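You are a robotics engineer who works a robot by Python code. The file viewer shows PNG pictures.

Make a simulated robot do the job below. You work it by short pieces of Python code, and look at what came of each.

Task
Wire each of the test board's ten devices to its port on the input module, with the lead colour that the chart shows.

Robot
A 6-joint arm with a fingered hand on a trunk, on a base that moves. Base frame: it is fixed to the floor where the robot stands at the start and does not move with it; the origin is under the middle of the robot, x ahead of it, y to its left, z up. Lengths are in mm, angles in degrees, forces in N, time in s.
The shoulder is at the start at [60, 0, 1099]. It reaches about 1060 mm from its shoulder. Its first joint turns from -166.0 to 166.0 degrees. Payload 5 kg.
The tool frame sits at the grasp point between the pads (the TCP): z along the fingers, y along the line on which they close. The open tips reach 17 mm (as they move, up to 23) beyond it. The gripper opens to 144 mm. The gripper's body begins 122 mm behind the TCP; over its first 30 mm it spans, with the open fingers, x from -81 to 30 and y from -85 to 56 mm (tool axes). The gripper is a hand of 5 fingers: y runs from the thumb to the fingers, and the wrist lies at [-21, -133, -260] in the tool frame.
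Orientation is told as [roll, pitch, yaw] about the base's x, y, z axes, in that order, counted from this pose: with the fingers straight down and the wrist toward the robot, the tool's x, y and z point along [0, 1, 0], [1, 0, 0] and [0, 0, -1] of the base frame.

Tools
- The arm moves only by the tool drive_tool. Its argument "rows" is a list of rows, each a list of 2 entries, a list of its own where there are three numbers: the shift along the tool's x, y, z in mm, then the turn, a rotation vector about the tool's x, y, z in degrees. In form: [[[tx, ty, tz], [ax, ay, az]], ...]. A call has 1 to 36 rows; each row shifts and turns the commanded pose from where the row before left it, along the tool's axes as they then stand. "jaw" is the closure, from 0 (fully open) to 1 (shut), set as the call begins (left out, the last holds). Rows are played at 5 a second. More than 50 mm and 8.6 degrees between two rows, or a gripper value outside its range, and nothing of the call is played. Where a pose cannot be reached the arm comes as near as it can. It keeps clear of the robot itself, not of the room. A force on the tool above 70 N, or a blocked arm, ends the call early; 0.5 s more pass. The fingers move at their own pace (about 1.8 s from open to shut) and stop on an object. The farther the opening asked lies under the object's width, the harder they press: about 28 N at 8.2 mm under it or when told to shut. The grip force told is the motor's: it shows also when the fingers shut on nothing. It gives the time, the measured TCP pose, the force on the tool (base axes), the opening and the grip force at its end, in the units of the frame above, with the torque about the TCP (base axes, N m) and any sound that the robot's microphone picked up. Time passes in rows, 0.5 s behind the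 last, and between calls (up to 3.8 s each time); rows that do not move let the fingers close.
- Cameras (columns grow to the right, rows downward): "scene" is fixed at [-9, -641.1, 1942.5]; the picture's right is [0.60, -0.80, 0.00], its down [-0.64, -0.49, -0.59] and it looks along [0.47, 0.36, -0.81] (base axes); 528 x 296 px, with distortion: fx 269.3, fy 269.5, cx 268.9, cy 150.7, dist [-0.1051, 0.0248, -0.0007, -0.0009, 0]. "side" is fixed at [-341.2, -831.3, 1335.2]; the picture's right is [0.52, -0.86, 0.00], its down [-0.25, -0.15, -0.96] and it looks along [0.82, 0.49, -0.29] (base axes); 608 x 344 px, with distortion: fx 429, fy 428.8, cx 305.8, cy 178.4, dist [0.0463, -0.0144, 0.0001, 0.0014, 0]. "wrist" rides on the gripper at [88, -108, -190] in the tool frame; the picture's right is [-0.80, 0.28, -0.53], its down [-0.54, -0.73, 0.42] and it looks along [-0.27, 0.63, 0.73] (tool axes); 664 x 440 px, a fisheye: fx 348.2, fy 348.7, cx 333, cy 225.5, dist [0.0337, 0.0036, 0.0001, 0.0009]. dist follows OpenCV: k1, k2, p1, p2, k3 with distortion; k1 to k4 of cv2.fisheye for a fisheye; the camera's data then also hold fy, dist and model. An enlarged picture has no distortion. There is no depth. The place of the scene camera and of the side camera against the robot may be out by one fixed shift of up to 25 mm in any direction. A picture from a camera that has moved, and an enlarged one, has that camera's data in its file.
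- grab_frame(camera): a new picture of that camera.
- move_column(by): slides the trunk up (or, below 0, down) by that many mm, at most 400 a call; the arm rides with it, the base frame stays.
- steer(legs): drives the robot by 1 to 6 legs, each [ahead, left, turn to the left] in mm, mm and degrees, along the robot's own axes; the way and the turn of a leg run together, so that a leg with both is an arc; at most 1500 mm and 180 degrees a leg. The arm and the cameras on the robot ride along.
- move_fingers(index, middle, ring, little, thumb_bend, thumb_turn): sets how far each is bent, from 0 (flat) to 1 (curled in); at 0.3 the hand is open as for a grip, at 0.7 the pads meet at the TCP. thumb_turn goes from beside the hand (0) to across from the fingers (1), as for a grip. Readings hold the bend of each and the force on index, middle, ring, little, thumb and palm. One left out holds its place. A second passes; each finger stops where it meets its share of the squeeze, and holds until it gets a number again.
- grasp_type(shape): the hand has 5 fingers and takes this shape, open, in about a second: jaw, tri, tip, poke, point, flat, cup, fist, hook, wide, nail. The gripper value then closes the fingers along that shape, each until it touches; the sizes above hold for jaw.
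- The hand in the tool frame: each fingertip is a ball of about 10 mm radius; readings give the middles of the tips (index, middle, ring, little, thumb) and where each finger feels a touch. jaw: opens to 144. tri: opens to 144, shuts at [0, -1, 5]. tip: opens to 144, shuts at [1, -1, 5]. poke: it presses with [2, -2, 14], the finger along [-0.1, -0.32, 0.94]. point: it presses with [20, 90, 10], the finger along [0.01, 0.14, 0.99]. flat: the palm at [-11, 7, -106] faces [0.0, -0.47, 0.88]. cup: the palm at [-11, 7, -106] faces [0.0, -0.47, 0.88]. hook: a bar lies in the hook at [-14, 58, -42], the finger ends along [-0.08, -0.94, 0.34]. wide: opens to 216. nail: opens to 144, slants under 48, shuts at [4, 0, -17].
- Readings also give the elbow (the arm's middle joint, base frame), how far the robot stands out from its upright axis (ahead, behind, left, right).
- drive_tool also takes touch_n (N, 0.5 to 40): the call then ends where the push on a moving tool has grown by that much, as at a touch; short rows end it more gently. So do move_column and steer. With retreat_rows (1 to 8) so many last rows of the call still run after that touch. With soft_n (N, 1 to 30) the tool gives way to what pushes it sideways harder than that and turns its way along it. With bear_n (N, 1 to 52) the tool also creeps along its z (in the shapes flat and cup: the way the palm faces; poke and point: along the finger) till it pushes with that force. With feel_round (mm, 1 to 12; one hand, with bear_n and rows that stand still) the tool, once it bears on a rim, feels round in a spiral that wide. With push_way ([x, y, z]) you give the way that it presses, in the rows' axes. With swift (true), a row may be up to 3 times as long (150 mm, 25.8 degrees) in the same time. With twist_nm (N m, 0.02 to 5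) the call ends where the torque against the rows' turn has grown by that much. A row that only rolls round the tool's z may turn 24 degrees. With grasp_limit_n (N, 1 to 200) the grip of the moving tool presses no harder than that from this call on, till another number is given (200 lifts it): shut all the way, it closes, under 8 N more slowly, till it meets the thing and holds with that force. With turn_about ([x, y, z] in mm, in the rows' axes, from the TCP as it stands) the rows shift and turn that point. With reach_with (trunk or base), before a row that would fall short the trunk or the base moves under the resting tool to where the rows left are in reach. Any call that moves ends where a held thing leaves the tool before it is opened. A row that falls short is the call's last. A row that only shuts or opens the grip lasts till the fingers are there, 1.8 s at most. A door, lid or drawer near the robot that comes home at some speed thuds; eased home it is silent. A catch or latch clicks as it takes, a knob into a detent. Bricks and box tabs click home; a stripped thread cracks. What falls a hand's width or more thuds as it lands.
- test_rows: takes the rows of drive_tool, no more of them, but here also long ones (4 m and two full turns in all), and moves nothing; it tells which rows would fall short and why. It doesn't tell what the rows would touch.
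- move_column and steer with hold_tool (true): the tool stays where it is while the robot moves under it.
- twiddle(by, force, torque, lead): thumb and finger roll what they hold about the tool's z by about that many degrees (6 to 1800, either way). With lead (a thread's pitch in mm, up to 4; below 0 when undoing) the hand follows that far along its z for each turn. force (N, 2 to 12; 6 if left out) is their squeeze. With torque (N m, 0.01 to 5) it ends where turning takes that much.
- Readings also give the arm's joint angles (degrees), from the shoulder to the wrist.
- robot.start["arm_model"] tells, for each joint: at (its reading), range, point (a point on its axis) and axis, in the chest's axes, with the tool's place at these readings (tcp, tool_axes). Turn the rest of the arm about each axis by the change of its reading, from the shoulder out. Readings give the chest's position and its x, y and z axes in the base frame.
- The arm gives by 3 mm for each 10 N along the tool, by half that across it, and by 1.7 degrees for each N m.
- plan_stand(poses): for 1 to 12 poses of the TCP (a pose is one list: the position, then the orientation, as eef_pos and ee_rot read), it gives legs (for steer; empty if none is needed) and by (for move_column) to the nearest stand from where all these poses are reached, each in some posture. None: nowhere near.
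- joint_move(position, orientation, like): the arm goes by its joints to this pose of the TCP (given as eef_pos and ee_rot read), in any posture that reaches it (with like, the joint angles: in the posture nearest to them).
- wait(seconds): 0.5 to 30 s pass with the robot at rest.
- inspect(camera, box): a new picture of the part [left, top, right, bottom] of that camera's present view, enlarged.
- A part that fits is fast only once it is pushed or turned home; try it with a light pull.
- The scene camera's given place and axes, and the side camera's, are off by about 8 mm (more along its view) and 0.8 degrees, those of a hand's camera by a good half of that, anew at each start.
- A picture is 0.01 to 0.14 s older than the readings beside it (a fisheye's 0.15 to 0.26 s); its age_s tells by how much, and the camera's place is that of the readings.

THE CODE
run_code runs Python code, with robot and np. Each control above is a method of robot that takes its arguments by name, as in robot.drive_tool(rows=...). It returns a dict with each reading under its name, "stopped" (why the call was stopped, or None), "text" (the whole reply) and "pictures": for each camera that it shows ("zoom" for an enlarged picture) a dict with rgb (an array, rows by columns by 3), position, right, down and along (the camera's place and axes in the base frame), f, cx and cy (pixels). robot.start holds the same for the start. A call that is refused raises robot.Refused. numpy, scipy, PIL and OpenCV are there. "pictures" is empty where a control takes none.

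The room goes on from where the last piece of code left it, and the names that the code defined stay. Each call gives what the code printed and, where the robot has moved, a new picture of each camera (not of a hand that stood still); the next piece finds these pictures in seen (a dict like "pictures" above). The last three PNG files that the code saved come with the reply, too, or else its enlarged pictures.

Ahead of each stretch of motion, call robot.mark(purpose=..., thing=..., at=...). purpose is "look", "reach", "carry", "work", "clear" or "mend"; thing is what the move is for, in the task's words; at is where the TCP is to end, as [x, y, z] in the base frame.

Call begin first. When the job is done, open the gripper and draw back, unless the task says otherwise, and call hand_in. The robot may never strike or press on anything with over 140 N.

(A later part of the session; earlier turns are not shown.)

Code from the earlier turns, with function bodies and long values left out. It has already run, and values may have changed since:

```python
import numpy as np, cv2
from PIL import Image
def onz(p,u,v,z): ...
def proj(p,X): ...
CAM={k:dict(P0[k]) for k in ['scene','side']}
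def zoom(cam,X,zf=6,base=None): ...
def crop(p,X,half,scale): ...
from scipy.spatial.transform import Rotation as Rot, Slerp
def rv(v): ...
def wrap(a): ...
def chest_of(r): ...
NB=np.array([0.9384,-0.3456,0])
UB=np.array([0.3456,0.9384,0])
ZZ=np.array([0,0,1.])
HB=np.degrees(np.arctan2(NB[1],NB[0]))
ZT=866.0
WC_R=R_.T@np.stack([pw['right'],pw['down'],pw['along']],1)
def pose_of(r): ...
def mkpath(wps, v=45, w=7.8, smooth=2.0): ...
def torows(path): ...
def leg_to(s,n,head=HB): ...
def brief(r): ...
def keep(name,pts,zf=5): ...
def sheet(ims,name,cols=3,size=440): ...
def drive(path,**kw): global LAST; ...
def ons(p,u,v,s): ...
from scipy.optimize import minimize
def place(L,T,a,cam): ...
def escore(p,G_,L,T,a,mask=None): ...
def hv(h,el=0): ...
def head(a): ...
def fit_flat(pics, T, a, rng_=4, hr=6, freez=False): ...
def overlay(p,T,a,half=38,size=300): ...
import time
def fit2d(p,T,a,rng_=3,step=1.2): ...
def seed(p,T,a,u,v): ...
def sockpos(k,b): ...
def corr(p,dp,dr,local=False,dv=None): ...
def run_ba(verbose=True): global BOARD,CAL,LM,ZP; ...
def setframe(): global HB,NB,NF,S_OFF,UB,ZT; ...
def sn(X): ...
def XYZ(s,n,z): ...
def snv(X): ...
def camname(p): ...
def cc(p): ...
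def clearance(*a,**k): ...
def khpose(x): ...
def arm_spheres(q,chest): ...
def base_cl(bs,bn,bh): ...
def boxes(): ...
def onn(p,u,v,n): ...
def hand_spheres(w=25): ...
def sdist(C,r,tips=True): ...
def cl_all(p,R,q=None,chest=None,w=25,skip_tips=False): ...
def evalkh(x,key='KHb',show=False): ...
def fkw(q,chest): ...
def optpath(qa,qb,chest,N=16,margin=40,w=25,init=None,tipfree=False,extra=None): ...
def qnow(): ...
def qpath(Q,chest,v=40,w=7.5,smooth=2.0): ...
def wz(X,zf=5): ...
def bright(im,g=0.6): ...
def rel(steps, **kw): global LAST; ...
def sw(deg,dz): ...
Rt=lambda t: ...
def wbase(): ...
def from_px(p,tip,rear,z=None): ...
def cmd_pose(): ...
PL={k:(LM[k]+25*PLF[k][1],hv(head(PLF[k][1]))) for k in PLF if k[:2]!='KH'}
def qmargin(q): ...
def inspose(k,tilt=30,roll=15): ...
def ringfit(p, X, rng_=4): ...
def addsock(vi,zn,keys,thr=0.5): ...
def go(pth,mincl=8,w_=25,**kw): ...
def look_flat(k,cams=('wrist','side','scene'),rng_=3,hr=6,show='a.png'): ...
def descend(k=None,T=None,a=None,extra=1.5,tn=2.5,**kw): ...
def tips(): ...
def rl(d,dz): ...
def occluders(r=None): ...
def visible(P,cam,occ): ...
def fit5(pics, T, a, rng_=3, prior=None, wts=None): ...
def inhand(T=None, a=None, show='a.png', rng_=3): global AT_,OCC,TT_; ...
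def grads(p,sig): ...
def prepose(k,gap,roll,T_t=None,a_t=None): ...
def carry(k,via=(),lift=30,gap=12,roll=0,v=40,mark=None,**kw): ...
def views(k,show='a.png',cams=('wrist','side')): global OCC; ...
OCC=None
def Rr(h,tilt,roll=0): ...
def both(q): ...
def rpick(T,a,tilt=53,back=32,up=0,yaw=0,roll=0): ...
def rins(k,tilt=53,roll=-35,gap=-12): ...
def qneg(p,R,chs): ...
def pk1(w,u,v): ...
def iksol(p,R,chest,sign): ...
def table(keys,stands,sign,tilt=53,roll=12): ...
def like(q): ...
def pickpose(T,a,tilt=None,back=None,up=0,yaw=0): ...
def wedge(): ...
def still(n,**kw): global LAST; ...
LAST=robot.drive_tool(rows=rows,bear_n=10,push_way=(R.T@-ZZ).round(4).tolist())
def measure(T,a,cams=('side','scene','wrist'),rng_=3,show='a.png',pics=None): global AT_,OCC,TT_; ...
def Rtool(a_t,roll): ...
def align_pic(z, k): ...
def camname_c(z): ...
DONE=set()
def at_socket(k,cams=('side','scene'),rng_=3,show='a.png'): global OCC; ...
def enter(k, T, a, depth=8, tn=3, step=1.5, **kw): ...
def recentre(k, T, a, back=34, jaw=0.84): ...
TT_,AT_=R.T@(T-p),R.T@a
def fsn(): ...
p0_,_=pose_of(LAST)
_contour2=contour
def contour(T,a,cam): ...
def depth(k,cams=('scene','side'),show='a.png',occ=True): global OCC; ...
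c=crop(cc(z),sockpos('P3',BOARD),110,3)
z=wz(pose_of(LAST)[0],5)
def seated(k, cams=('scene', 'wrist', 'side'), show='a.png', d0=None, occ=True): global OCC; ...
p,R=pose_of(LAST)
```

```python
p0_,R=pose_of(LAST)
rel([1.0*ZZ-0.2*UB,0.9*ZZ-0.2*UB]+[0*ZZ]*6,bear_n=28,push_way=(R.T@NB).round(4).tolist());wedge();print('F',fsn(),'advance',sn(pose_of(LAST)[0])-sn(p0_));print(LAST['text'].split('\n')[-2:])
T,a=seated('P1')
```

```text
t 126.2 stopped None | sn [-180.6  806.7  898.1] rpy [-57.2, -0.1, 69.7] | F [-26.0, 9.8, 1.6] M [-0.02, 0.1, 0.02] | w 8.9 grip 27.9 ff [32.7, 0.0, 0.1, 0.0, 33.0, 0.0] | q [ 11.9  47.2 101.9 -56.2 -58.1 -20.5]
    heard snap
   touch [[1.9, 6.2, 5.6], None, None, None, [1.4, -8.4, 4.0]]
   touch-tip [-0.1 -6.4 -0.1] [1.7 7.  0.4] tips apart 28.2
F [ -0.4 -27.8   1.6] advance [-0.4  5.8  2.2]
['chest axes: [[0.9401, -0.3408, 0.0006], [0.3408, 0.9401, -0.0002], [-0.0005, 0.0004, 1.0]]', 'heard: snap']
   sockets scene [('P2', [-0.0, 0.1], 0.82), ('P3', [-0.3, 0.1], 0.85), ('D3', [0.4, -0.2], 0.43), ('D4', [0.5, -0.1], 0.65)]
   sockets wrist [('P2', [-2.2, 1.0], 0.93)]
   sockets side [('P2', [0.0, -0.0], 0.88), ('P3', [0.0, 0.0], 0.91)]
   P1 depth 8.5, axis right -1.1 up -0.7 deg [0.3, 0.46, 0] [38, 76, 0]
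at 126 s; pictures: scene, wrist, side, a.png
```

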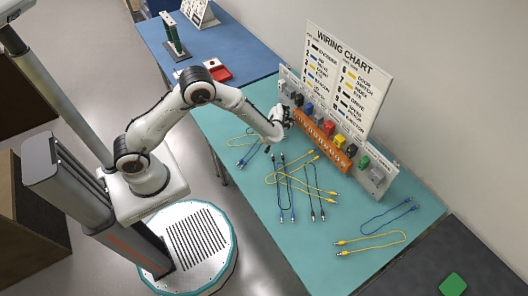

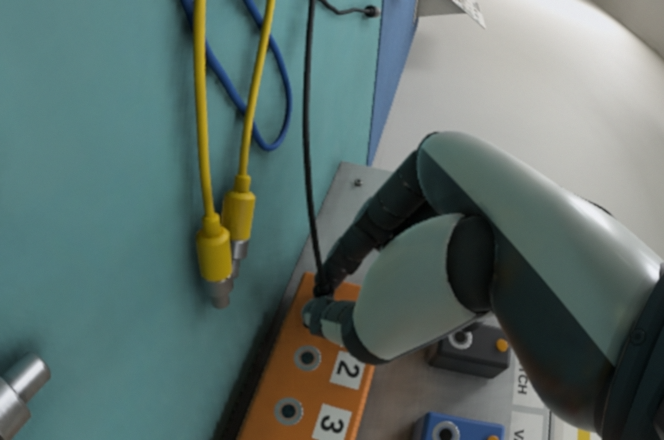

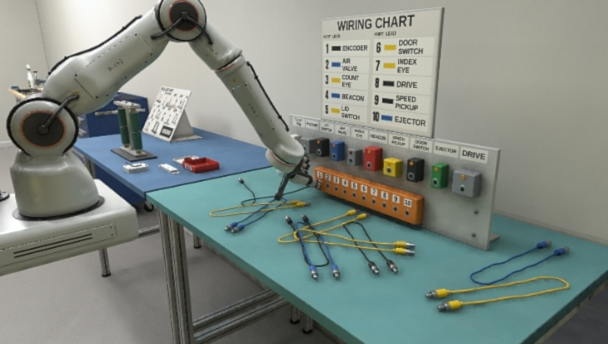

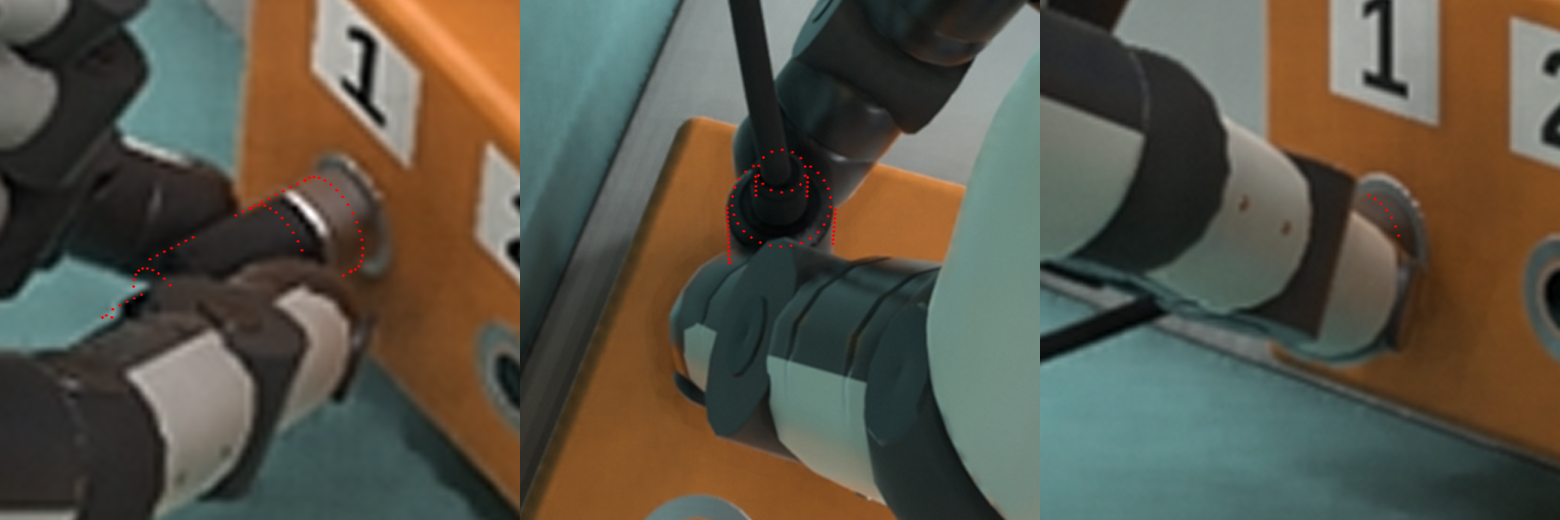

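```python
p0_,R=pose_of(LAST);print('cmd - measured',snv(cmd_pose())[0]-snv(np.array(LAST['fingertips'])@R.T+p0_)[0])
rel([-2.5*NB,-2.5*NB,-2*NB,0*NB,0*NB]);print('F',fsn(),'moved',sn(pose_of(LAST)[0])-sn(p0_))
```

```text
cmd - measured [ 0.2 12.6  1.6]
t 127.3 stopped None | sn [-180.3  805.7  897.1] rpy [-57.3, -0.1, 69.7] | F [-13.6, 5.3, 0.3] M [0.01, 0.1, -0.01] | w 8.8 grip 28.0 ff [30.8, 0.1, 0.0, 0.0, 30.8, 0.0] | q [ 11.9  46.9 102.4 -55.9 -58.3 -20.8]
   touch [[1.4, 6.3, 5.3], None, None, None, [-0.1, -7.6, 3.1]]
F [ -0.4 -14.6   0.3] moved [ 0.2 -1.  -1. ]
at 127 s; pictures: scene, wrist, side
```

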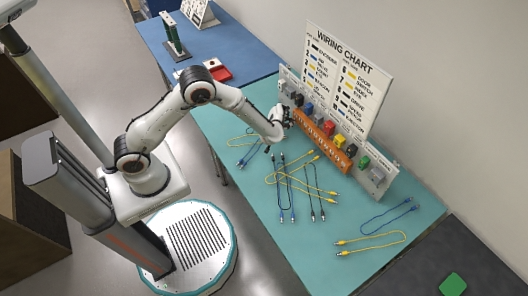

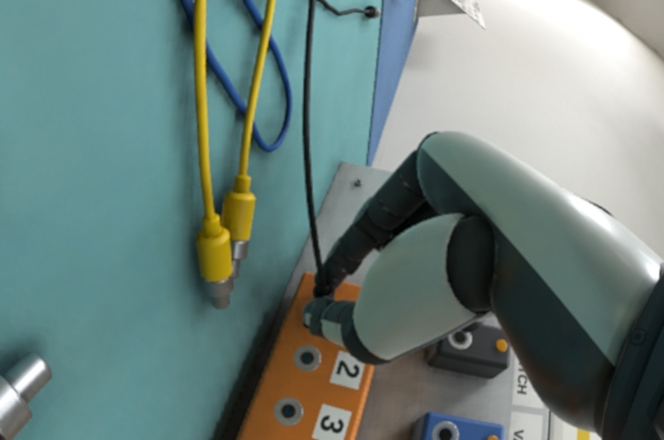

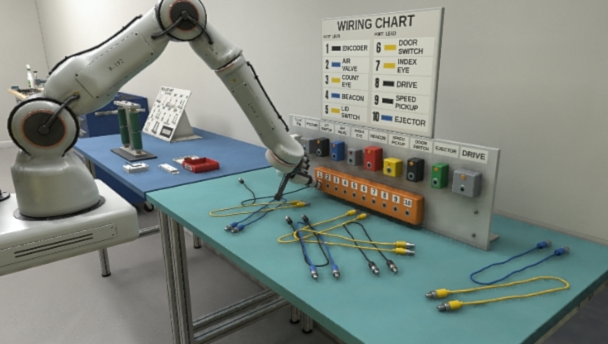

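```python
rel([-3.5*NB,-3.5*NB,-3.3*NB,0*NB,0*NB]);print('F',fsn(),'moved',sn(pose_of(LAST)[0])-sn(p0_))
PL_=PL
w=cc(wbase());o=look_flat('KHa',('scene','side'),9,18)
```

```text
t 128.4 stopped None | sn [-180.1  805.2  898.4] rpy [-57.7, 0.0, 69.6] | F [5.6, -0.3, -2.9] M [0.02, 0.01, 0.03] | w 8.5 grip 28.2 ff [28.4, 0.0, 0.0, 0.0, 26.6, 0.0] | q [ 12.1  46.6 103.2 -55.  -58.8 -21.8]
   touch [[0.7, 6.4, 6.5], None, None, None, [-0.8, -8.1, 3.7]]
F [-1.6  5.4 -2.9] moved [ 0.4 -1.4  0.3]
  KHa scene [-478.9  702.5  857.5] 28.5 score 0.11
  KHa side [-469.   718.4  857.5] 1.7 score 0.11
at 128 s; pictures: scene, wrist, side, a.png
```

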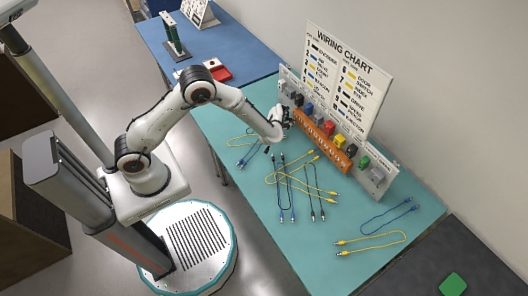

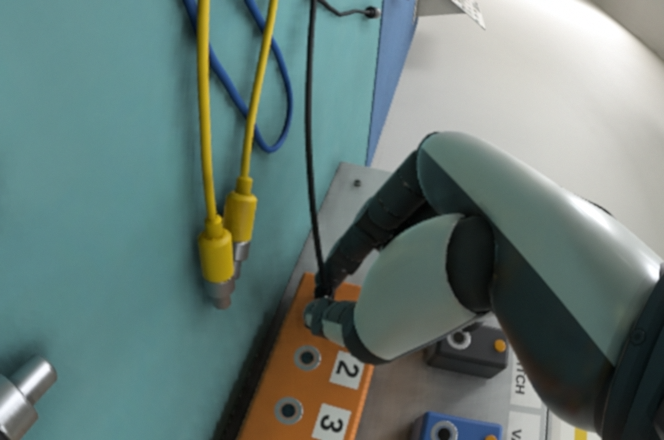

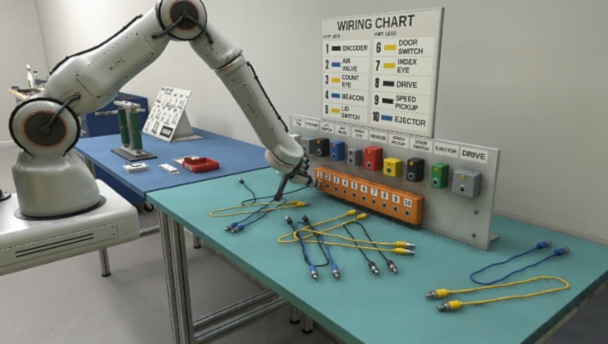

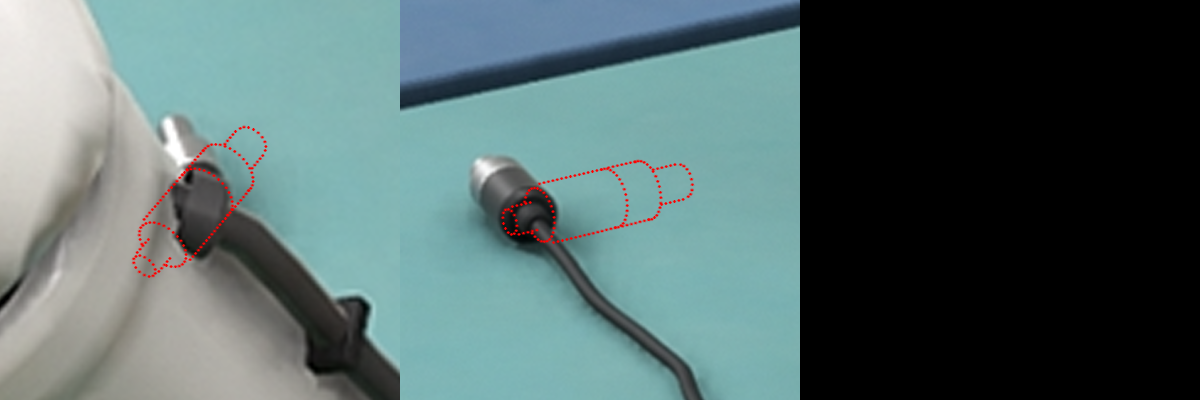

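```python
DONE.add('P1')
def find(k,C=None,cams=('scene','side'),rng_=12,hs=None,show='a.png',pics=None):
    # coarse search over place and heading, then the fine fit
    global OCC
    OCC=occluders();C=PL[k][0]-25*PL[k][1] if C is None else np.array(C,float);wb=wbase() if 'wrist' in cams else None
    pics=pics or [cc(zoom(c,C,5 if c=='wrist' else 6,wb if c=='wrist' else None)) for c in cams]
    Gs=[grads(z,max(1,1.0*z['f']/((C-z['position'])@z['along']))) for z in pics];g=np.arange(-rng_,rng_+.1,2.5);res=[]
    for h in (np.arange(0,360,12) if hs is None else HB+np.array(hs,float)):
        a=hv(h);Ls=[contour(C+25*a,a,z['position']) for z in pics];W=np.array([min(len(L[0]),100) for L in Ls],float)+1e-6;W/=W.sum()
        res.append(max((sum(w*escore(z,G_,L,C+[i,j,0]+25*a,a) for w,z,G_,L in zip(W,pics,Gs,Ls)),i,j,h) for i in g for j in g))
    res.sort(reverse=True);best=None
    for s,i,j,h in res[:3]:
        o=fit_flat(pics,C+[i,j,0]+25*hv(h),hv(h),1.5,6)
        if best is None or o[2]>best[2]: best=o
    T,a,s=best;PL[k]=(T,a);print(' ',k,'tip',sn(T),'heading %.1f score %.2f'%(wrap(head(a)-HB),s));ims=[overlay(z,T,a,60,420) for z in pics]
    if show: sheet(ims,show,len(ims),420)
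    return ims
t0=time.time()
C=onz(cc(CAM['side']),241.5,181.5,ZP);print(sn(C))
find('KHa',C,('side','wrist'),15,np.arange(30,100,10));print(time.time()-t0)
```

```text
[-476.7  706.   857.4]
  KHa tip [-510.1  716.6  857.4] heading 74.3 score 0.27
8.132469892501831
at 128 s; pictures: a.png
```

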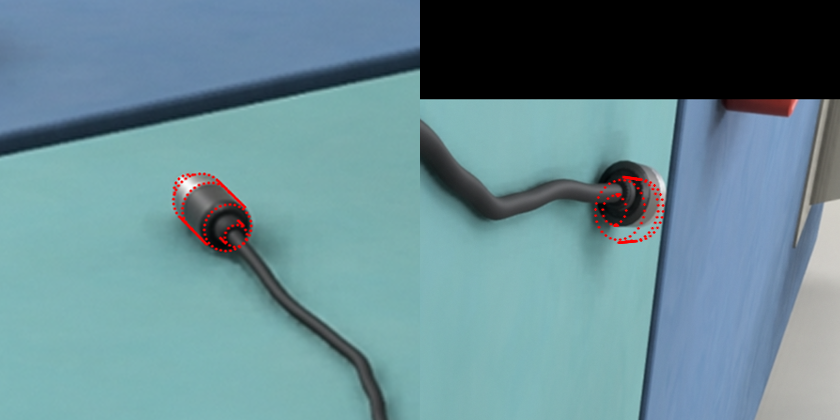

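```python
def hpr(R):
    # heading (against the board), tilt and roll of a from-behind pinch
    y=R[:,1];roll=np.degrees(np.arcsin(y[2]));h=np.degrees(np.arctan2(-y[0],y[1]));M=(rv(hv(h)*roll)).T@R
    return wrap(h-HB),np.degrees(np.arctan2(M[:,2]@hv(h),-M[2,2])),roll
def unh(h,lo=-200): return (h-lo)%360+lo
def swing(Ra,Rb,t,lo=-200):
    a=np.array(hpr(Ra));b=np.array(hpr(Rb));a[0]=unh(a[0],lo);b[0]=unh(b[0],lo);x=a+(b-a)*t;return Rr(HB+x[0],x[1],x[2])
def route(pts,Ra,Rb,t0=0.0,t1=1.0,lo=-200,n=14):
    # poses along a polyline; the turn is spread over the part t0..t1 of it
    pts=np.array(pts,float);L=np.r_[0,np.cumsum(np.linalg.norm(np.diff(pts,axis=0),axis=1))];L/=L[-1]
    ts=np.unique(np.r_[np.linspace(0,1,n),L].round(4))
    return [(np.array([np.interp(t,L,pts[:,j]) for j in range(3)]),swing(Ra,Rb,np.clip((t-t0)/(t1-t0),0,1),lo)) for t in ts]
def pose_cmd():
    # measured pose plus what the arm yields under its present load
    p,R=pose_of(LAST);F=np.array(LAST['force'])
    return (p-F/2.0 if np.linalg.norm(F)>3 else p),R
def leave_to(k,via=(),up=40,rise=45,back=22,lo=-200,jaw=0.8,t0=0,t1=1,what='',run=True,**kw):
    p,R=pose_cmd();pg,Rg_=pickpose(*PL[k],up=up,**kw);p1=p+rise*ZZ-back*NB
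    wps=[(p,R),(p+6*ZZ-3*NB,R,5),(p1,R,22)]+route([p1]+list(via)+[pg+[0,0,28]],R,Rg_,t0,t1,lo)[1:]+[(pg,Rg_,20)]
    pth=mkpath(wps,45,8.0,2)
    if not run: return pth
    robot.mark(purpose='reach',thing=what or k,at=pickpose(*PL[k],**kw)[0].round().tolist())
    return go(pth,jaw=jaw)
for yw in (0,-6,-10):
    p_,R_=pickpose(*PL['KHa'],yaw=yw);q=iksol(p_,R_,chest_of(LAST),-1);print(yw,q,clearance(p_,R_,q,chest_of(LAST),28,True),cl_all(p_,R_,q,chest_of(LAST),28,True)['devices'])
print(hpr(pose_of(LAST)[1]))
leave_to('KHa',yaw=-8,t0=0.15,what='free plug of the black lead, for the encoder')
find('KHa',None,('scene','side','wrist'),5,[60,70,80])
```

```text
0 [  -7.1   74.2   51.6  -87.8 -109.1   18.5] (-8.666945272904059, 'devices', 24) (-8.666945272904059, 24)
-6 [  -6.8   69.3   61.4  -88.3 -100.3   12.5] (16.268422235327648, 'devices', 24) (16.268422235327648, 24)
-10 [ -6.7  66.5  67.1 -87.7 -95.1   9. ] (24.93191450031668, 'table', 25) (33.221522516226514, 24)
(np.float64(-0.6313787783481359), np.float64(57.699999999999996), np.float64(-3.1805546814635168e-15))
rows 17 ik True q end [ -6.8  63.2  66.9 -87.8 -99.   13.2] limit margin 35 (J3) min|J5| 58 max step 7 clear 25 devices #24
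t 132.8 stopped None | sn [-476.8  705.7  901.8] rpy [-54.9, -1.3, 136.3] | F [-0.4, -0.8, 0.0] M [-0.02, -0.02, -0.02] | w 29.6 grip 0.0 ff [0.0, 0.0, 0.0, 0.0, 0.1, 0.1] | q [ -6.7  63.3  66.8 -87.7 -98.8  13. ]
   err [-1.2 -0.1 -0.6] 0.32
  KHa tip [-503.2  713.5  857.4] heading 74.3 score 0.30
at 133 s; pictures: scene, wrist, side, a.png
```

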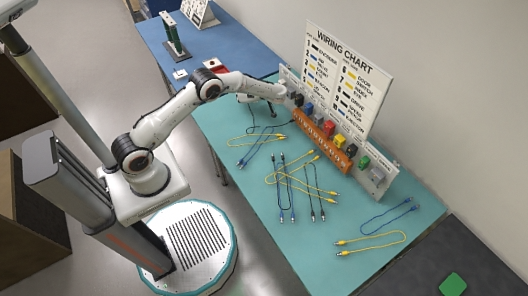

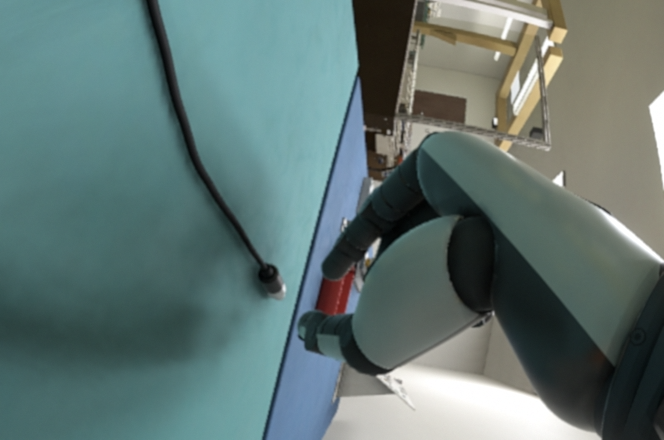

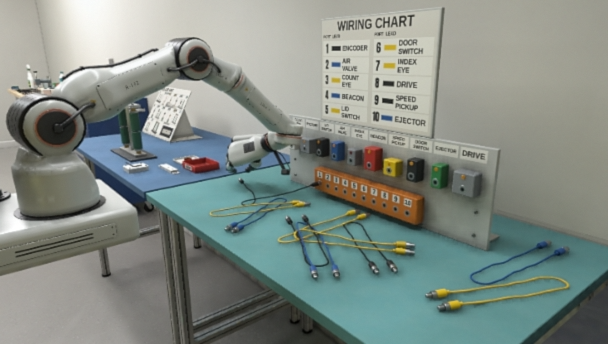

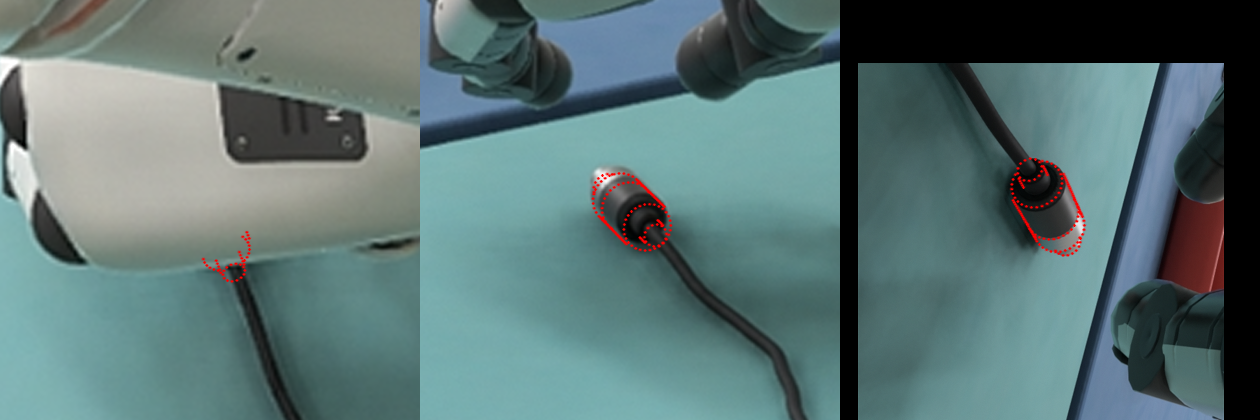

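```python
cs=cc(CAM['scene']);C0=XYZ(-482.2,708.7,ZP);Xr=C0-7*cs['right']-19.5*cs['down'];d=Xr-cs['position']
for zz_ in (ZP,ZP+3,ZP+6): print('tip from earlier scene view',sn(cs['position']+d*(zz_-cs['position'][2])/d[2]))
OCC=occluders();T,a=PL['KHa'];wb=wbase();pics=[cc(zoom('side',T-25*a,6)),cc(zoom('wrist',T-25*a,6,wb))]
def on_table(T,a):
    c=np.sqrt(1-a[2]**2);low=min((T-12*a)[2]-7.5*c,(T-42*a)[2]-7.5*c,T[2]-4.5*c);return 0.01*(low-ZT)**2
for dd in (0,5,10):
    T1,a1,s,n=fit5(pics,T+dd*a+[0,0,3],hv(head(a),4),1.5,on_table);print(sn(T1),wrap(head(a1)-HB),np.degrees(a1[2]),s)
sheet([overlay(z,T1,a1,35,600) for z in pics],'a.png',2,600)
```

```text
tip from earlier scene view [-510.8  717.1  857.4]
tip from earlier scene view [-507.8  715.6  860.4]
tip from earlier scene view [-504.8  714.2  863.4]
[-503.8  713.6  857.1] 75.07768071711024 -1.3874251696970124 [0.34, 0.48]
[-503.8  713.7  857.1] 75.0865333992777 -1.415365326246445 [0.34, 0.47]
[-503.9  713.6  857.1] 75.09082249082238 -1.417442567483905 [0.34, 0.47]
at 133 s; pictures: a.png
```

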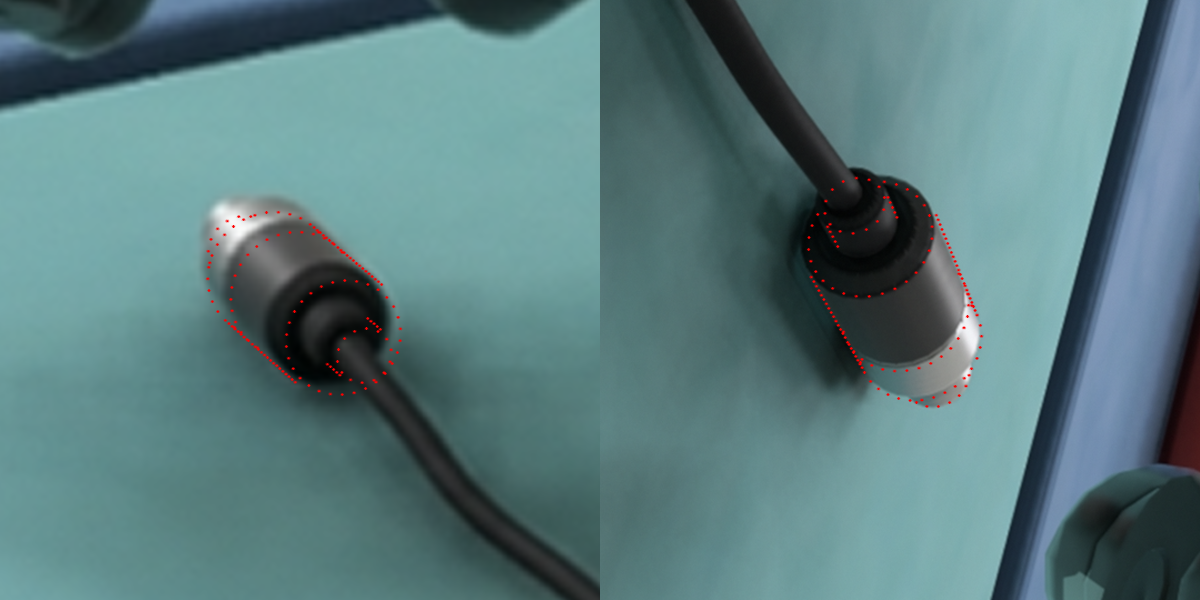

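```python
PL['KHa']=(XYZ(-510.4,716.8,ZP),hv(HB+74.5))
def pick(k,fast=True,**kw):
    T,a=PL[k];p,R=pose_of(LAST);pg,Rg_=pickpose(T,a,**kw)
    robot.mark(purpose='reach',thing=NAME.get(k[:2],k)+' plug',at=pg.round().tolist())
    dz=p[2]-pg[2];zs=list(np.linspace(dz,6,max(2,int(np.ceil((dz-6)/5))+1)))+[3.5,1.5,0,-1.5]
    sl=Slerp([0,1],Rot.from_matrix([R,Rg_]));pth=[]
    for z in zs:
        t=min(1,(dz-z)/max(dz-16,4));pp=p+(pg-p)*t;pp[2]=pg[2]+z;pth.append((pp,sl([t]).as_matrix()[0]))
    go(pth,touch_n=4);tips()
    p,R=pose_of(LAST);h=(np.array(LAST['fingertips'])[[0,4]]@R.T+p)[:,2]-ZT
    if h.mean()>13.8: print('   STOP: tips too high');return False
    return pinch(k)
def pinch(k):
    global TT_,AT_
    p,R=pose_of(LAST);still(6,jaw=1.0,grasp_limit_n=5,bear_n=7,push_way=(R.T@-ZZ).round(4).tolist());tips();wedge()
    T,a=PL[k];p,R=pose_of(LAST);f=np.array(LAST['fingertips']);mid=p+R@((f[0]+f[4])/2);lat=np.cross(ZZ,a);T=T+lat*((mid-T)@lat)
    TT_,AT_=R.T@(T-p),R.T@a;return np.linalg.norm(f[0]-f[4])>27
NAME={'KH':'black lead (encoder, port 1)'}
ok=pick('KHa',yaw=-7)
p,R=pose_of(LAST);z=wz(p,5);Image.fromarray(bright(z['rgb'],0.7)).save('b.png')
```

```text
rows 11 ik True q end [ -6.7  69.   62.3 -88.2 -99.3  11.7] limit margin 49 (J2) min|J5| 98 max step 1 clear 19 devices #24
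t 135.9 stopped stopped in row 11: the force on the tool changed by as much as was asked; the commanded pose now lies on the row's line, as far along as the tool got | sn [-475.8  706.6  863.9] rpy [-55.1, -1.5, 137.7] | F [1.2, 1.2, 3.6] M [-0.03, -0.07, 0.01] | w 29.9 grip 0.0 ff [0.0, 0.0, 0.0, 0.1, 2.9, 0.0] | q [ -6.6  68.8  62.2 -88.  -99.6  12. ]
   err [-0.   0.4  3. ] 0.11
   touch [None, None, None, None, [3.7, -29.5, 17.7]]
   tips [ 0.1 25.   6.2] [ -0.8 -26.3   3.8] height [11.1 11.8]
t 138.3 stopped None | sn [-475.5  706.5  863.9] rpy [-55.3, -1.7, 137.7] | F [-1.1, 0.4, 7.6] M [0.15, 0.03, -0.04] | w 6.0 grip 5.0 ff [11.2, 0.0, 0.0, 0.1, 6.0, 0.1] | q [  -6.6   69.2   61.8  -87.7 -100.    12.3]
   touch [[3.1, 12.9, 14.9], None, None, None, [1.8, -9.9, 7.2]]
   tips [ 1.2 14.8  6.9] [ -0.7 -17.5   4.4] height [ 9.6 11.6]
   touch-tip [ 1.9 -1.9  8. ] [2.5 7.6 2.8] tips apart 32.5
at 138 s; pictures: scene, wrist, side, b.png
```

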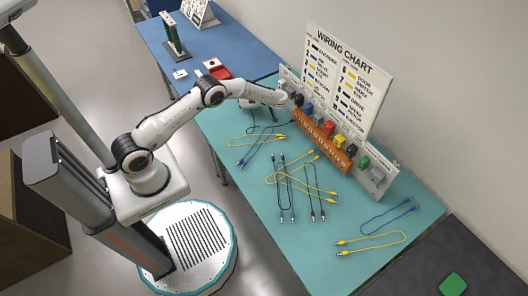

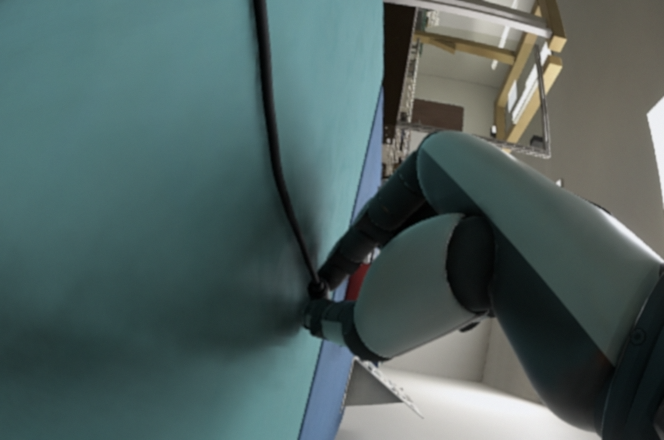

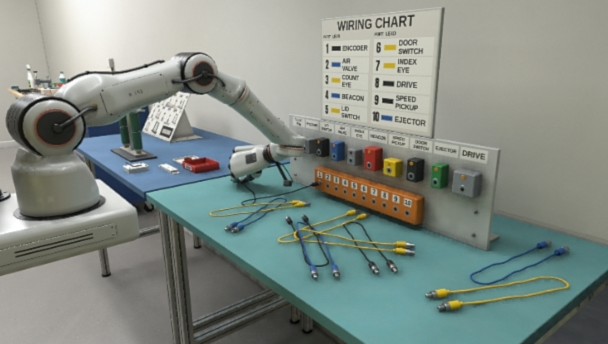

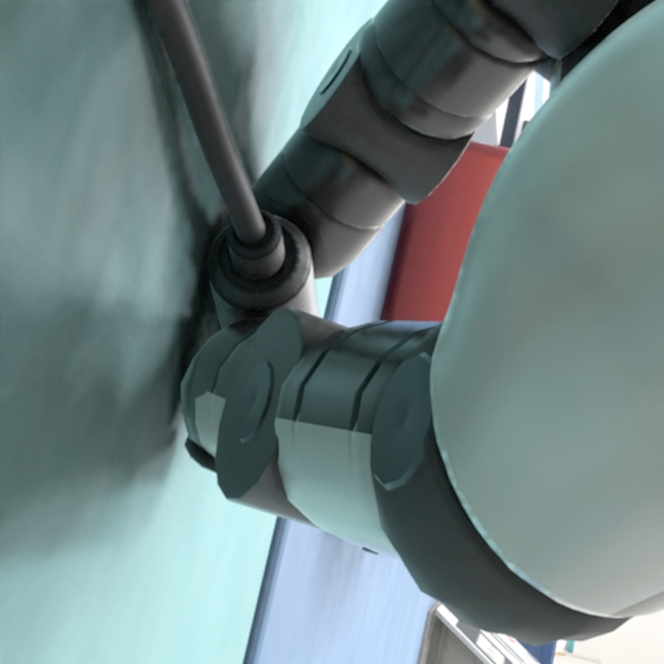

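```python
def carry(k,via=(),lift=35,gap=10,roll=0,lo=-200,t0=0,t1=0.9,lead=40,what='',run=True,v=42):
    p,R=pose_cmd();pe,Re=prepose(k,gap,roll);p1=p+[0,0,lift]
    wps=[(p,R),(p+[0,0,10],R,8),(p1,R,20)]+route([p1]+list(via)+[pe-lead*NB+[0,0,6]],R,Re,t0,t1,lo)[1:]+[(pe,Re,18)]
    pth=mkpath(wps,v,8.0,2)
    if not run: return pth
    robot.mark(purpose='carry',thing=what or k,at=prepose(k,-12,roll)[0].round().tolist())
    go(pth,w_=12,grasp_limit_n=14);wedge();return not LAST['stopped']
if carry('D2',via=[XYZ(-400,690,960)],what='black lead to the encoder'): T,a=at_socket('D2')
```

```text
rows 17 ik True q end [  0.6  28.1 113.8 -50.2 -42.8 -19.1] limit margin 25 (J3) min|J5| 43 max step 11 clear 18 devices #24
t 142.2 stopped None | sn [-260.5  784.6 1006.6] rpy [-55.3, 0.3, 63.5] | F [-1.3, 0.6, 0.2] M [0.0, -0.02, 0.01] | w 5.7 grip 6.2 ff [6.8, 0.0, 0.1, 0.1, 6.8, 0.0] | q [  0.7  28.  113.3 -51.7 -42.5 -18.1]
   err [ 0.5 -0.6  0.2] 0.47
   touch [[2.0, 4.9, 8.0], None, None, None, [1.9, -8.1, 4.0]]
   touch-tip [ 0.  -7.6  1.7] [3.1 9.5 0.1] tips apart 30.4
   sockets side [('D2', [0.1, 0.2], 0.43), ('D3', [0.0, 0.1], 0.48), ('D4', [0.1, -0.0], 0.78)]
   sockets scene [('D1', [0.0, 0.1], 0.62), ('D2', [-0.0, 0.1], 0.52), ('D3', [0.2, 0.1], 0.43), ('D4', [0.1, -0.2], 0.64)]
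   in hand: tip [-15.3   1.1  31.8] tilt 55.8 yaw 6.7 pinch 31.2 behind tip, axis off pinch [1.7 0.1 1.1] [0.34, 0.25] [66, 71]
   tip minus socket (s,n,z) [  1.5 -12.2   1.1] axis: right 0.1 up -0.5 deg
at 142 s; pictures: scene, wrist, side, a.png
```

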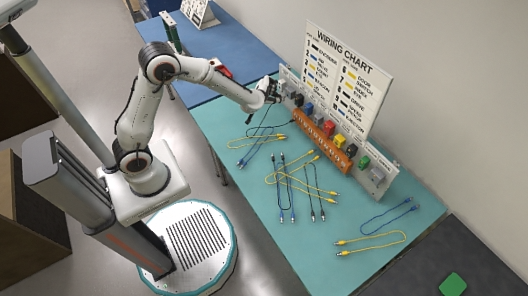

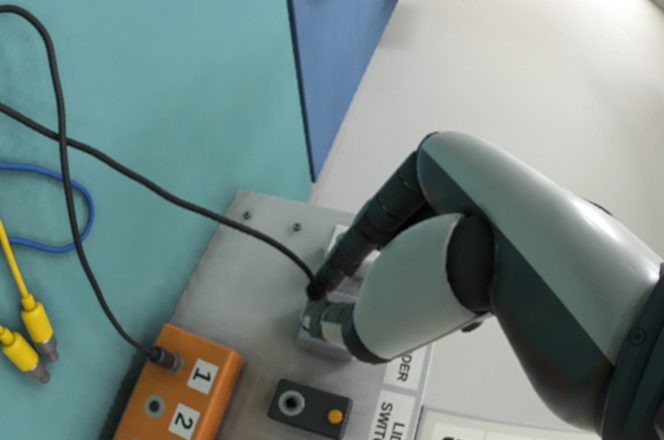

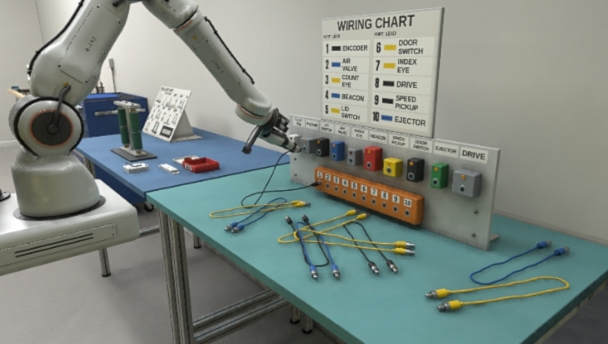

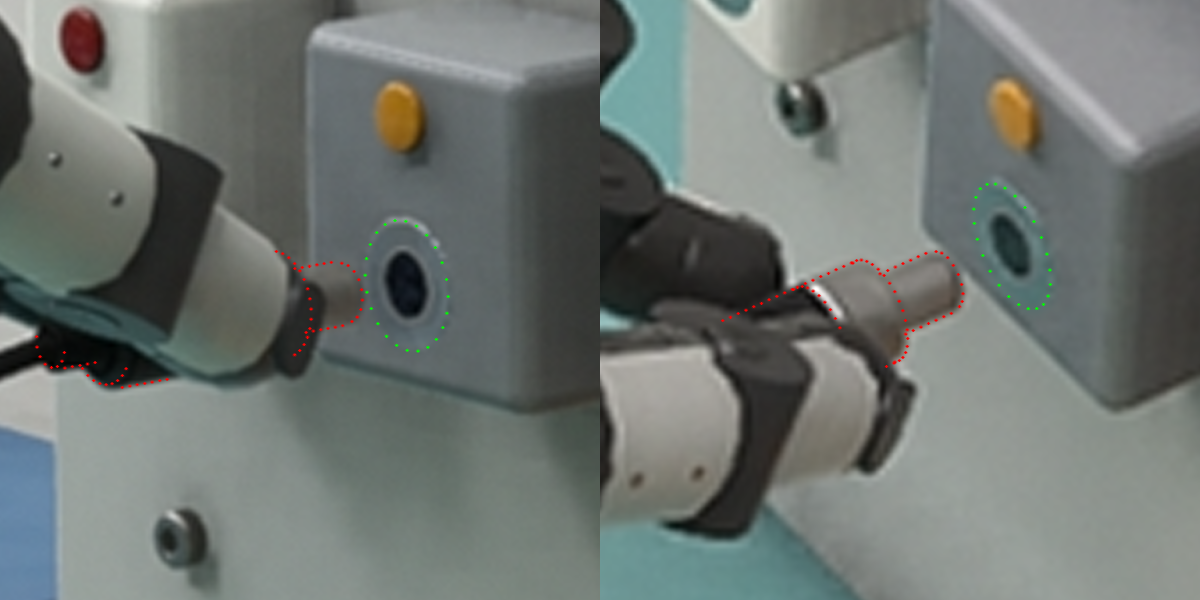

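```python
robot.mark(purpose='work',thing='black lead into the encoder',at=prepose('D2',-12,0)[0].round().tolist())
enter('D2',T,a,depth=9,tn=4);print('F',fsn())
T,a=at_socket('D2',rng_=1.5)
```

```text
rows 11 ik True q end [  0.5  30.5 110.  -52.1 -42.1 -17.6] limit margin 33 (J3) min|J5| 42 max step 0 clear 31 devices #6
t 145.0 stopped stopped in row 11: the force on the tool changed by as much as was asked; the commanded pose now lies on the row's line, as far along as the tool got | sn [-263.2  801.2 1007.3] rpy [-56.1, 0.0, 63.6] | F [-1.0, 0.3, -0.1] M [0.01, 0.04, 0.0] | w 5.9 grip 11.9 ff [11.9, 0.1, 0.0, 0.0, 12.5, 0.0] | q [  0.5  30.1 110.6 -51.4 -42.5 -18.2]
   err [-1.2 -3.6  2.1] 0.4
   touch [[2.1, 4.9, 6.8], None, None, None, [2.3, -9.6, 5.6]]
   tip by the readings [-1.2  4.5  2.3]
   touch-tip [-0.4 -7.4  0.9] [2.  7.3 1.1] tips apart 29.3
F [ 0.1 -1.  -0.1]
   sockets side [('D3', [0.0, 0.1], 0.48), ('D4', [0.1, 0.0], 0.77)]
   sockets scene [('D3', [0.2, -0.0], 0.43), ('D4', [0.1, -0.1], 0.65)]
   in hand: tip [-12.9   0.2  32.7] tilt 55.2 yaw 5.4 pinch 30.8 behind tip, axis off pinch [ 3.2 -0.4  2.3] [0.33, 0.26] [59, 48]
   tip minus socket (s,n,z) [-0.4  3.7 -0.2] axis: right 1.2 up 0.9 deg
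at 145 s; pictures: scene, wrist, side, a.png
```

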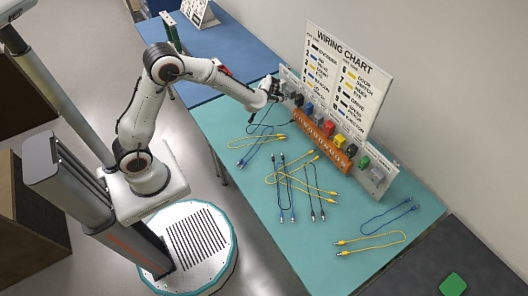

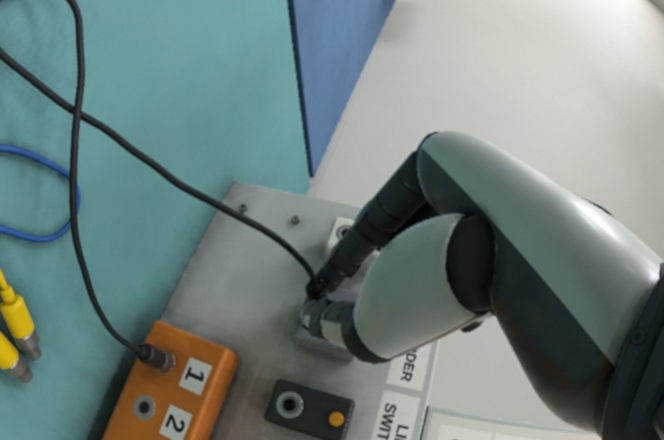

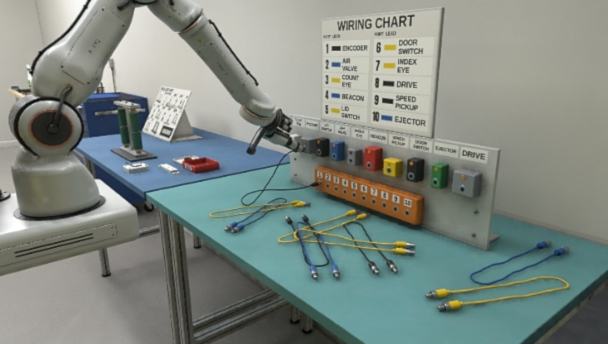

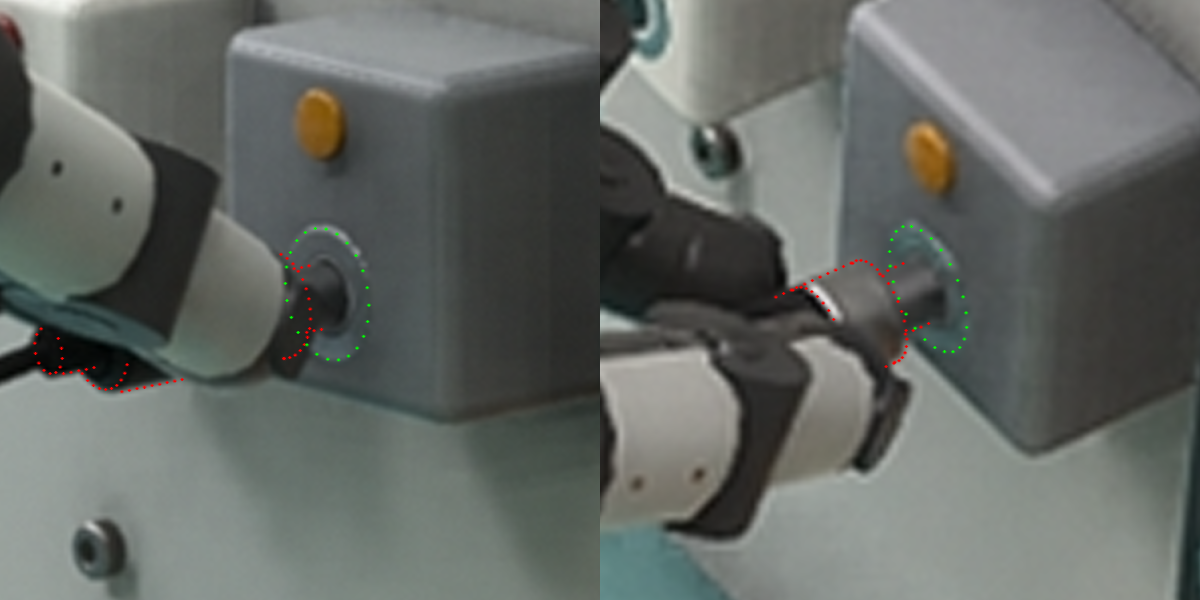

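```python
def press(n,rows=7,shift=None,**kw):
    p0_,R=pose_of(LAST);st=[0*ZZ]*rows
    if shift is not None: st=[np.array(shift)/2]*2+st[2:]
    rel(st,bear_n=n,push_way=(R.T@NB).round(4).tolist(),**kw);wedge();p,R=pose_of(LAST)
    print('   F',fsn(),'advance',sn(p)-sn(p0_),'heard',LAST.get('heard'));return 'snap' in str(LAST.get('heard'))
s=press(14,grasp_limit_n=24)
T,a=at_socket('D2',rng_=1.5)
```

```text
t 146.7 stopped None | sn [-263.   807.9 1008.2] rpy [-56.0, 0.2, 63.6] | F [-9.9, 2.5, 4.6] M [-0.02, 0.08, -0.04] | w 4.8 grip 23.7 ff [20.1, 0.1, 0.0, 0.0, 24.7, 0.0] | q [  0.4  30.8 109.1 -52.6 -41.9 -17. ]
   touch [[4.9, 3.2, 7.6], None, None, None, [2.0, -9.5, 6.4]]
   touch-tip [ 0.6 -5.8  2.5] [5.  4.9 3.3] tips apart 24.6
   F [  1.  -10.2   4.6] advance [0.2 6.6 0.9] heard None
   sockets side [('D3', [0.1, 0.1], 0.49), ('D4', [0.1, 0.0], 0.76)]
   sockets scene [('D3', [0.1, -0.1], 0.44), ('D4', [0.1, -0.2], 0.65)]
   in hand: tip [-10.1   0.3  29.5] tilt 52.1 yaw 10.3 pinch 26.8 behind tip, axis off pinch [ 5.5 -1.7  4.7] [0.4, 0.25] [87, 15]
   tip minus socket (s,n,z) [-0.8  6.2  0.1] axis: right -3.7 up 3.8 deg
at 147 s; pictures: scene, wrist, side, a.png
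```

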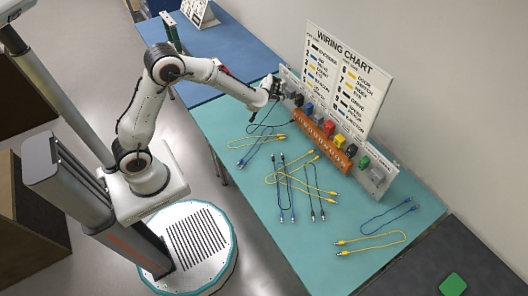

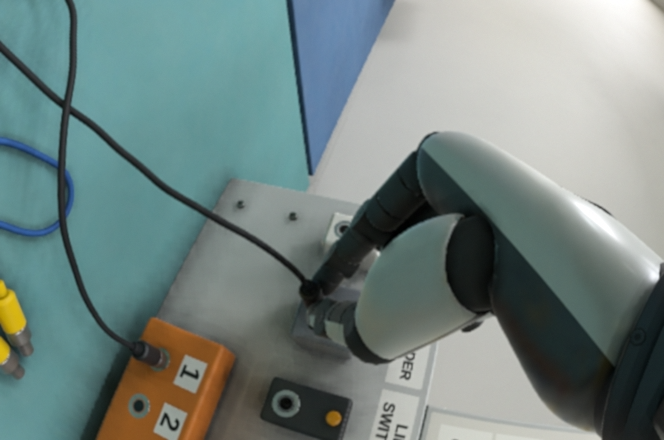

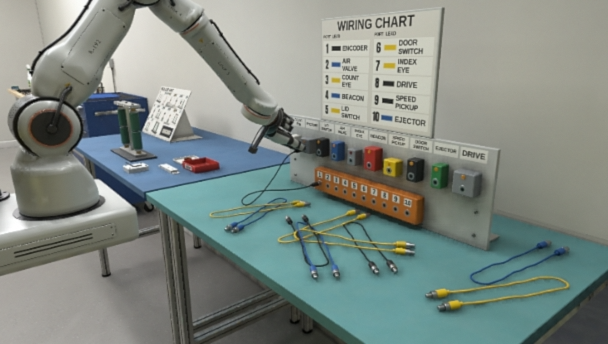

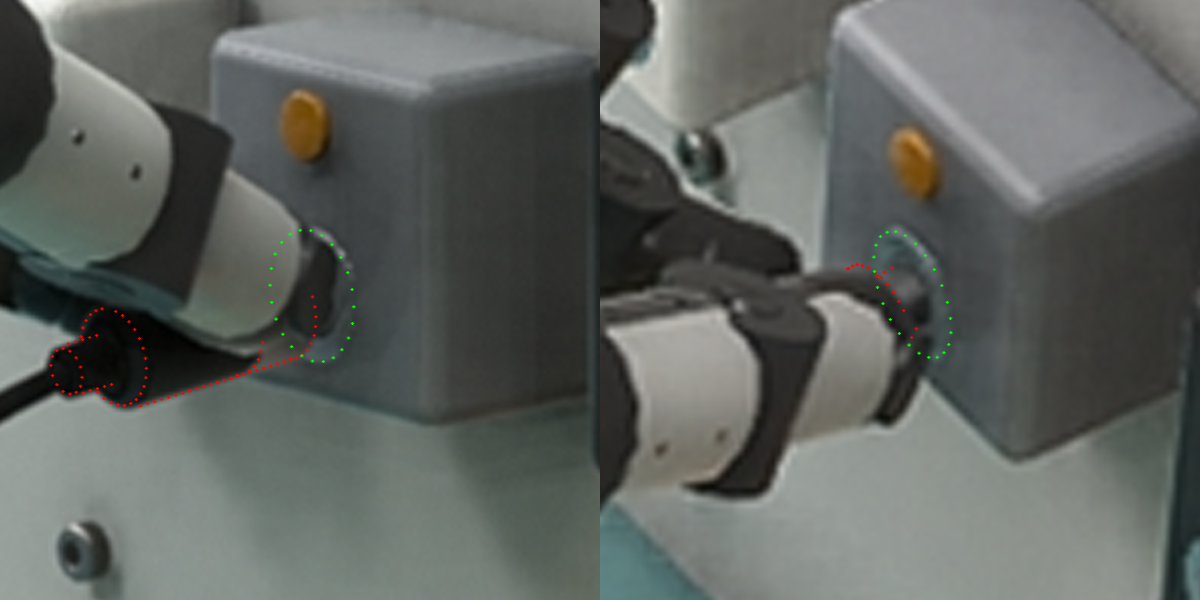

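```python
PC=np.array([0.6,-0.8,5.0])
def wrist_rear(T,a,show='b.png'):
    # where the plug's rear half lies against the pinch, by the wrist camera alone
    global OCC
    OCC=occluders();p,R=pose_of(LAST);wb=wbase();z=zoom('wrist',p+R@[0,0,-5],6,wb)
    M=np.stack([wb['right'],wb['down'],wb['along']],1);Rc=M@WC_R.T;pc=wb['position']-Rc@WCP   # tool pose that goes with this picture
    z=cc(z);Tc,ac=pc+Rc@(R.T@(T-p)),Rc@(R.T@a)
    T1,uv,s,x=fit2d(z,Tc,ac,6,1.0);Tt=Rc.T@(T1-pc);at=R.T@a;c=Tt+((PC-Tt)@at)*at;d=R@(c-PC)
    print('   wrist: plug axis against pinch: right %.1f up %.1f (score %.2f)'%(-d@UB,d[2],s))
    if show: Image.fromarray(overlay(z,T1-20*ac if False else T1,ac,50,600)).save(show)
    return d
WCP=np.array([87.0,-108.1,-188.6])
def regrip(k,dep,back=35,jaw=0.84,dz=0,yaw=None):
    p,R=pose_cmd();X=sockpos(k,BOARD);h,tl_,ro=hpr(R);R2=Rr(HB+(0 if yaw is None else yaw),tl_,ro);c=X+(dep-back)*NB+dz*ZZ
    p2=c-R2@PC;print('   shift',sn(p2)-sn(p),'yaw',-h);n=max(3,int(abs(h)/3)+1);sl=Slerp([0,1],Rot.from_matrix([R,R2]))
    pth=[(p,R),(p+((p2-p)@NB)*0.4*NB,R)]+[(p+(p2-p)*t+((p2-p)@NB)*0.4*(1-t)*NB,sl([t]).as_matrix()[0]) for t in np.arange(1,n+1)/n]
    go(pth,jaw=jaw);tips();return X+dep*NB
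T=regrip('D2',6.2)
d=wrist_rear(T,NB)
T,a=seated('D2',d0=[4,5,6,7,8])
```

```text
shift [  3.7 -13.9  -2.6] yaw 6.631378778348136
rows 4 ik True q end [  3.3  32.3 107.6 -60.7 -48.7 -11.7] limit margin 38 (J3) min|J5| 42 max step 3 clear 23 devices #6
t 147.9 stopped None | sn [-257.   797.6 1004.7] rpy [-56.0, 0.2, 70.2] | F [1.0, -0.2, -0.3] M [0.02, 0.03, 0.02] | w 27.5 grip 0.0 ff [0.0, 0.0, 0.0, 0.1, 0.0, 0.1] | q [  3.7  31.6 108.2 -61.  -48.9 -11.5]
   err [ 2.8 -1.4  1.4] 0.03
   tips [ 0.9 21.9  5.2] [ -0.3 -22.7   3.4] height [151.1 153.3]
   wrist: plug axis against pinch: right -1.3 up -5.5 (score 0.24)
   sockets scene [('D3', [0.1, -0.2], 0.44), ('D4', [0.1, -0.2], 0.65)]
   sockets wrist []
   sockets side [('D3', [0.0, 0.2], 0.47), ('D4', [0.1, 0.0], 0.77)]
   D2 depth 6.0, axis right -2.4 up 3.4 deg [0.38, 0.08, 0.55] [61, 92, 18]
at 148 s; pictures: scene, wrist, side, b.png, a.png
```

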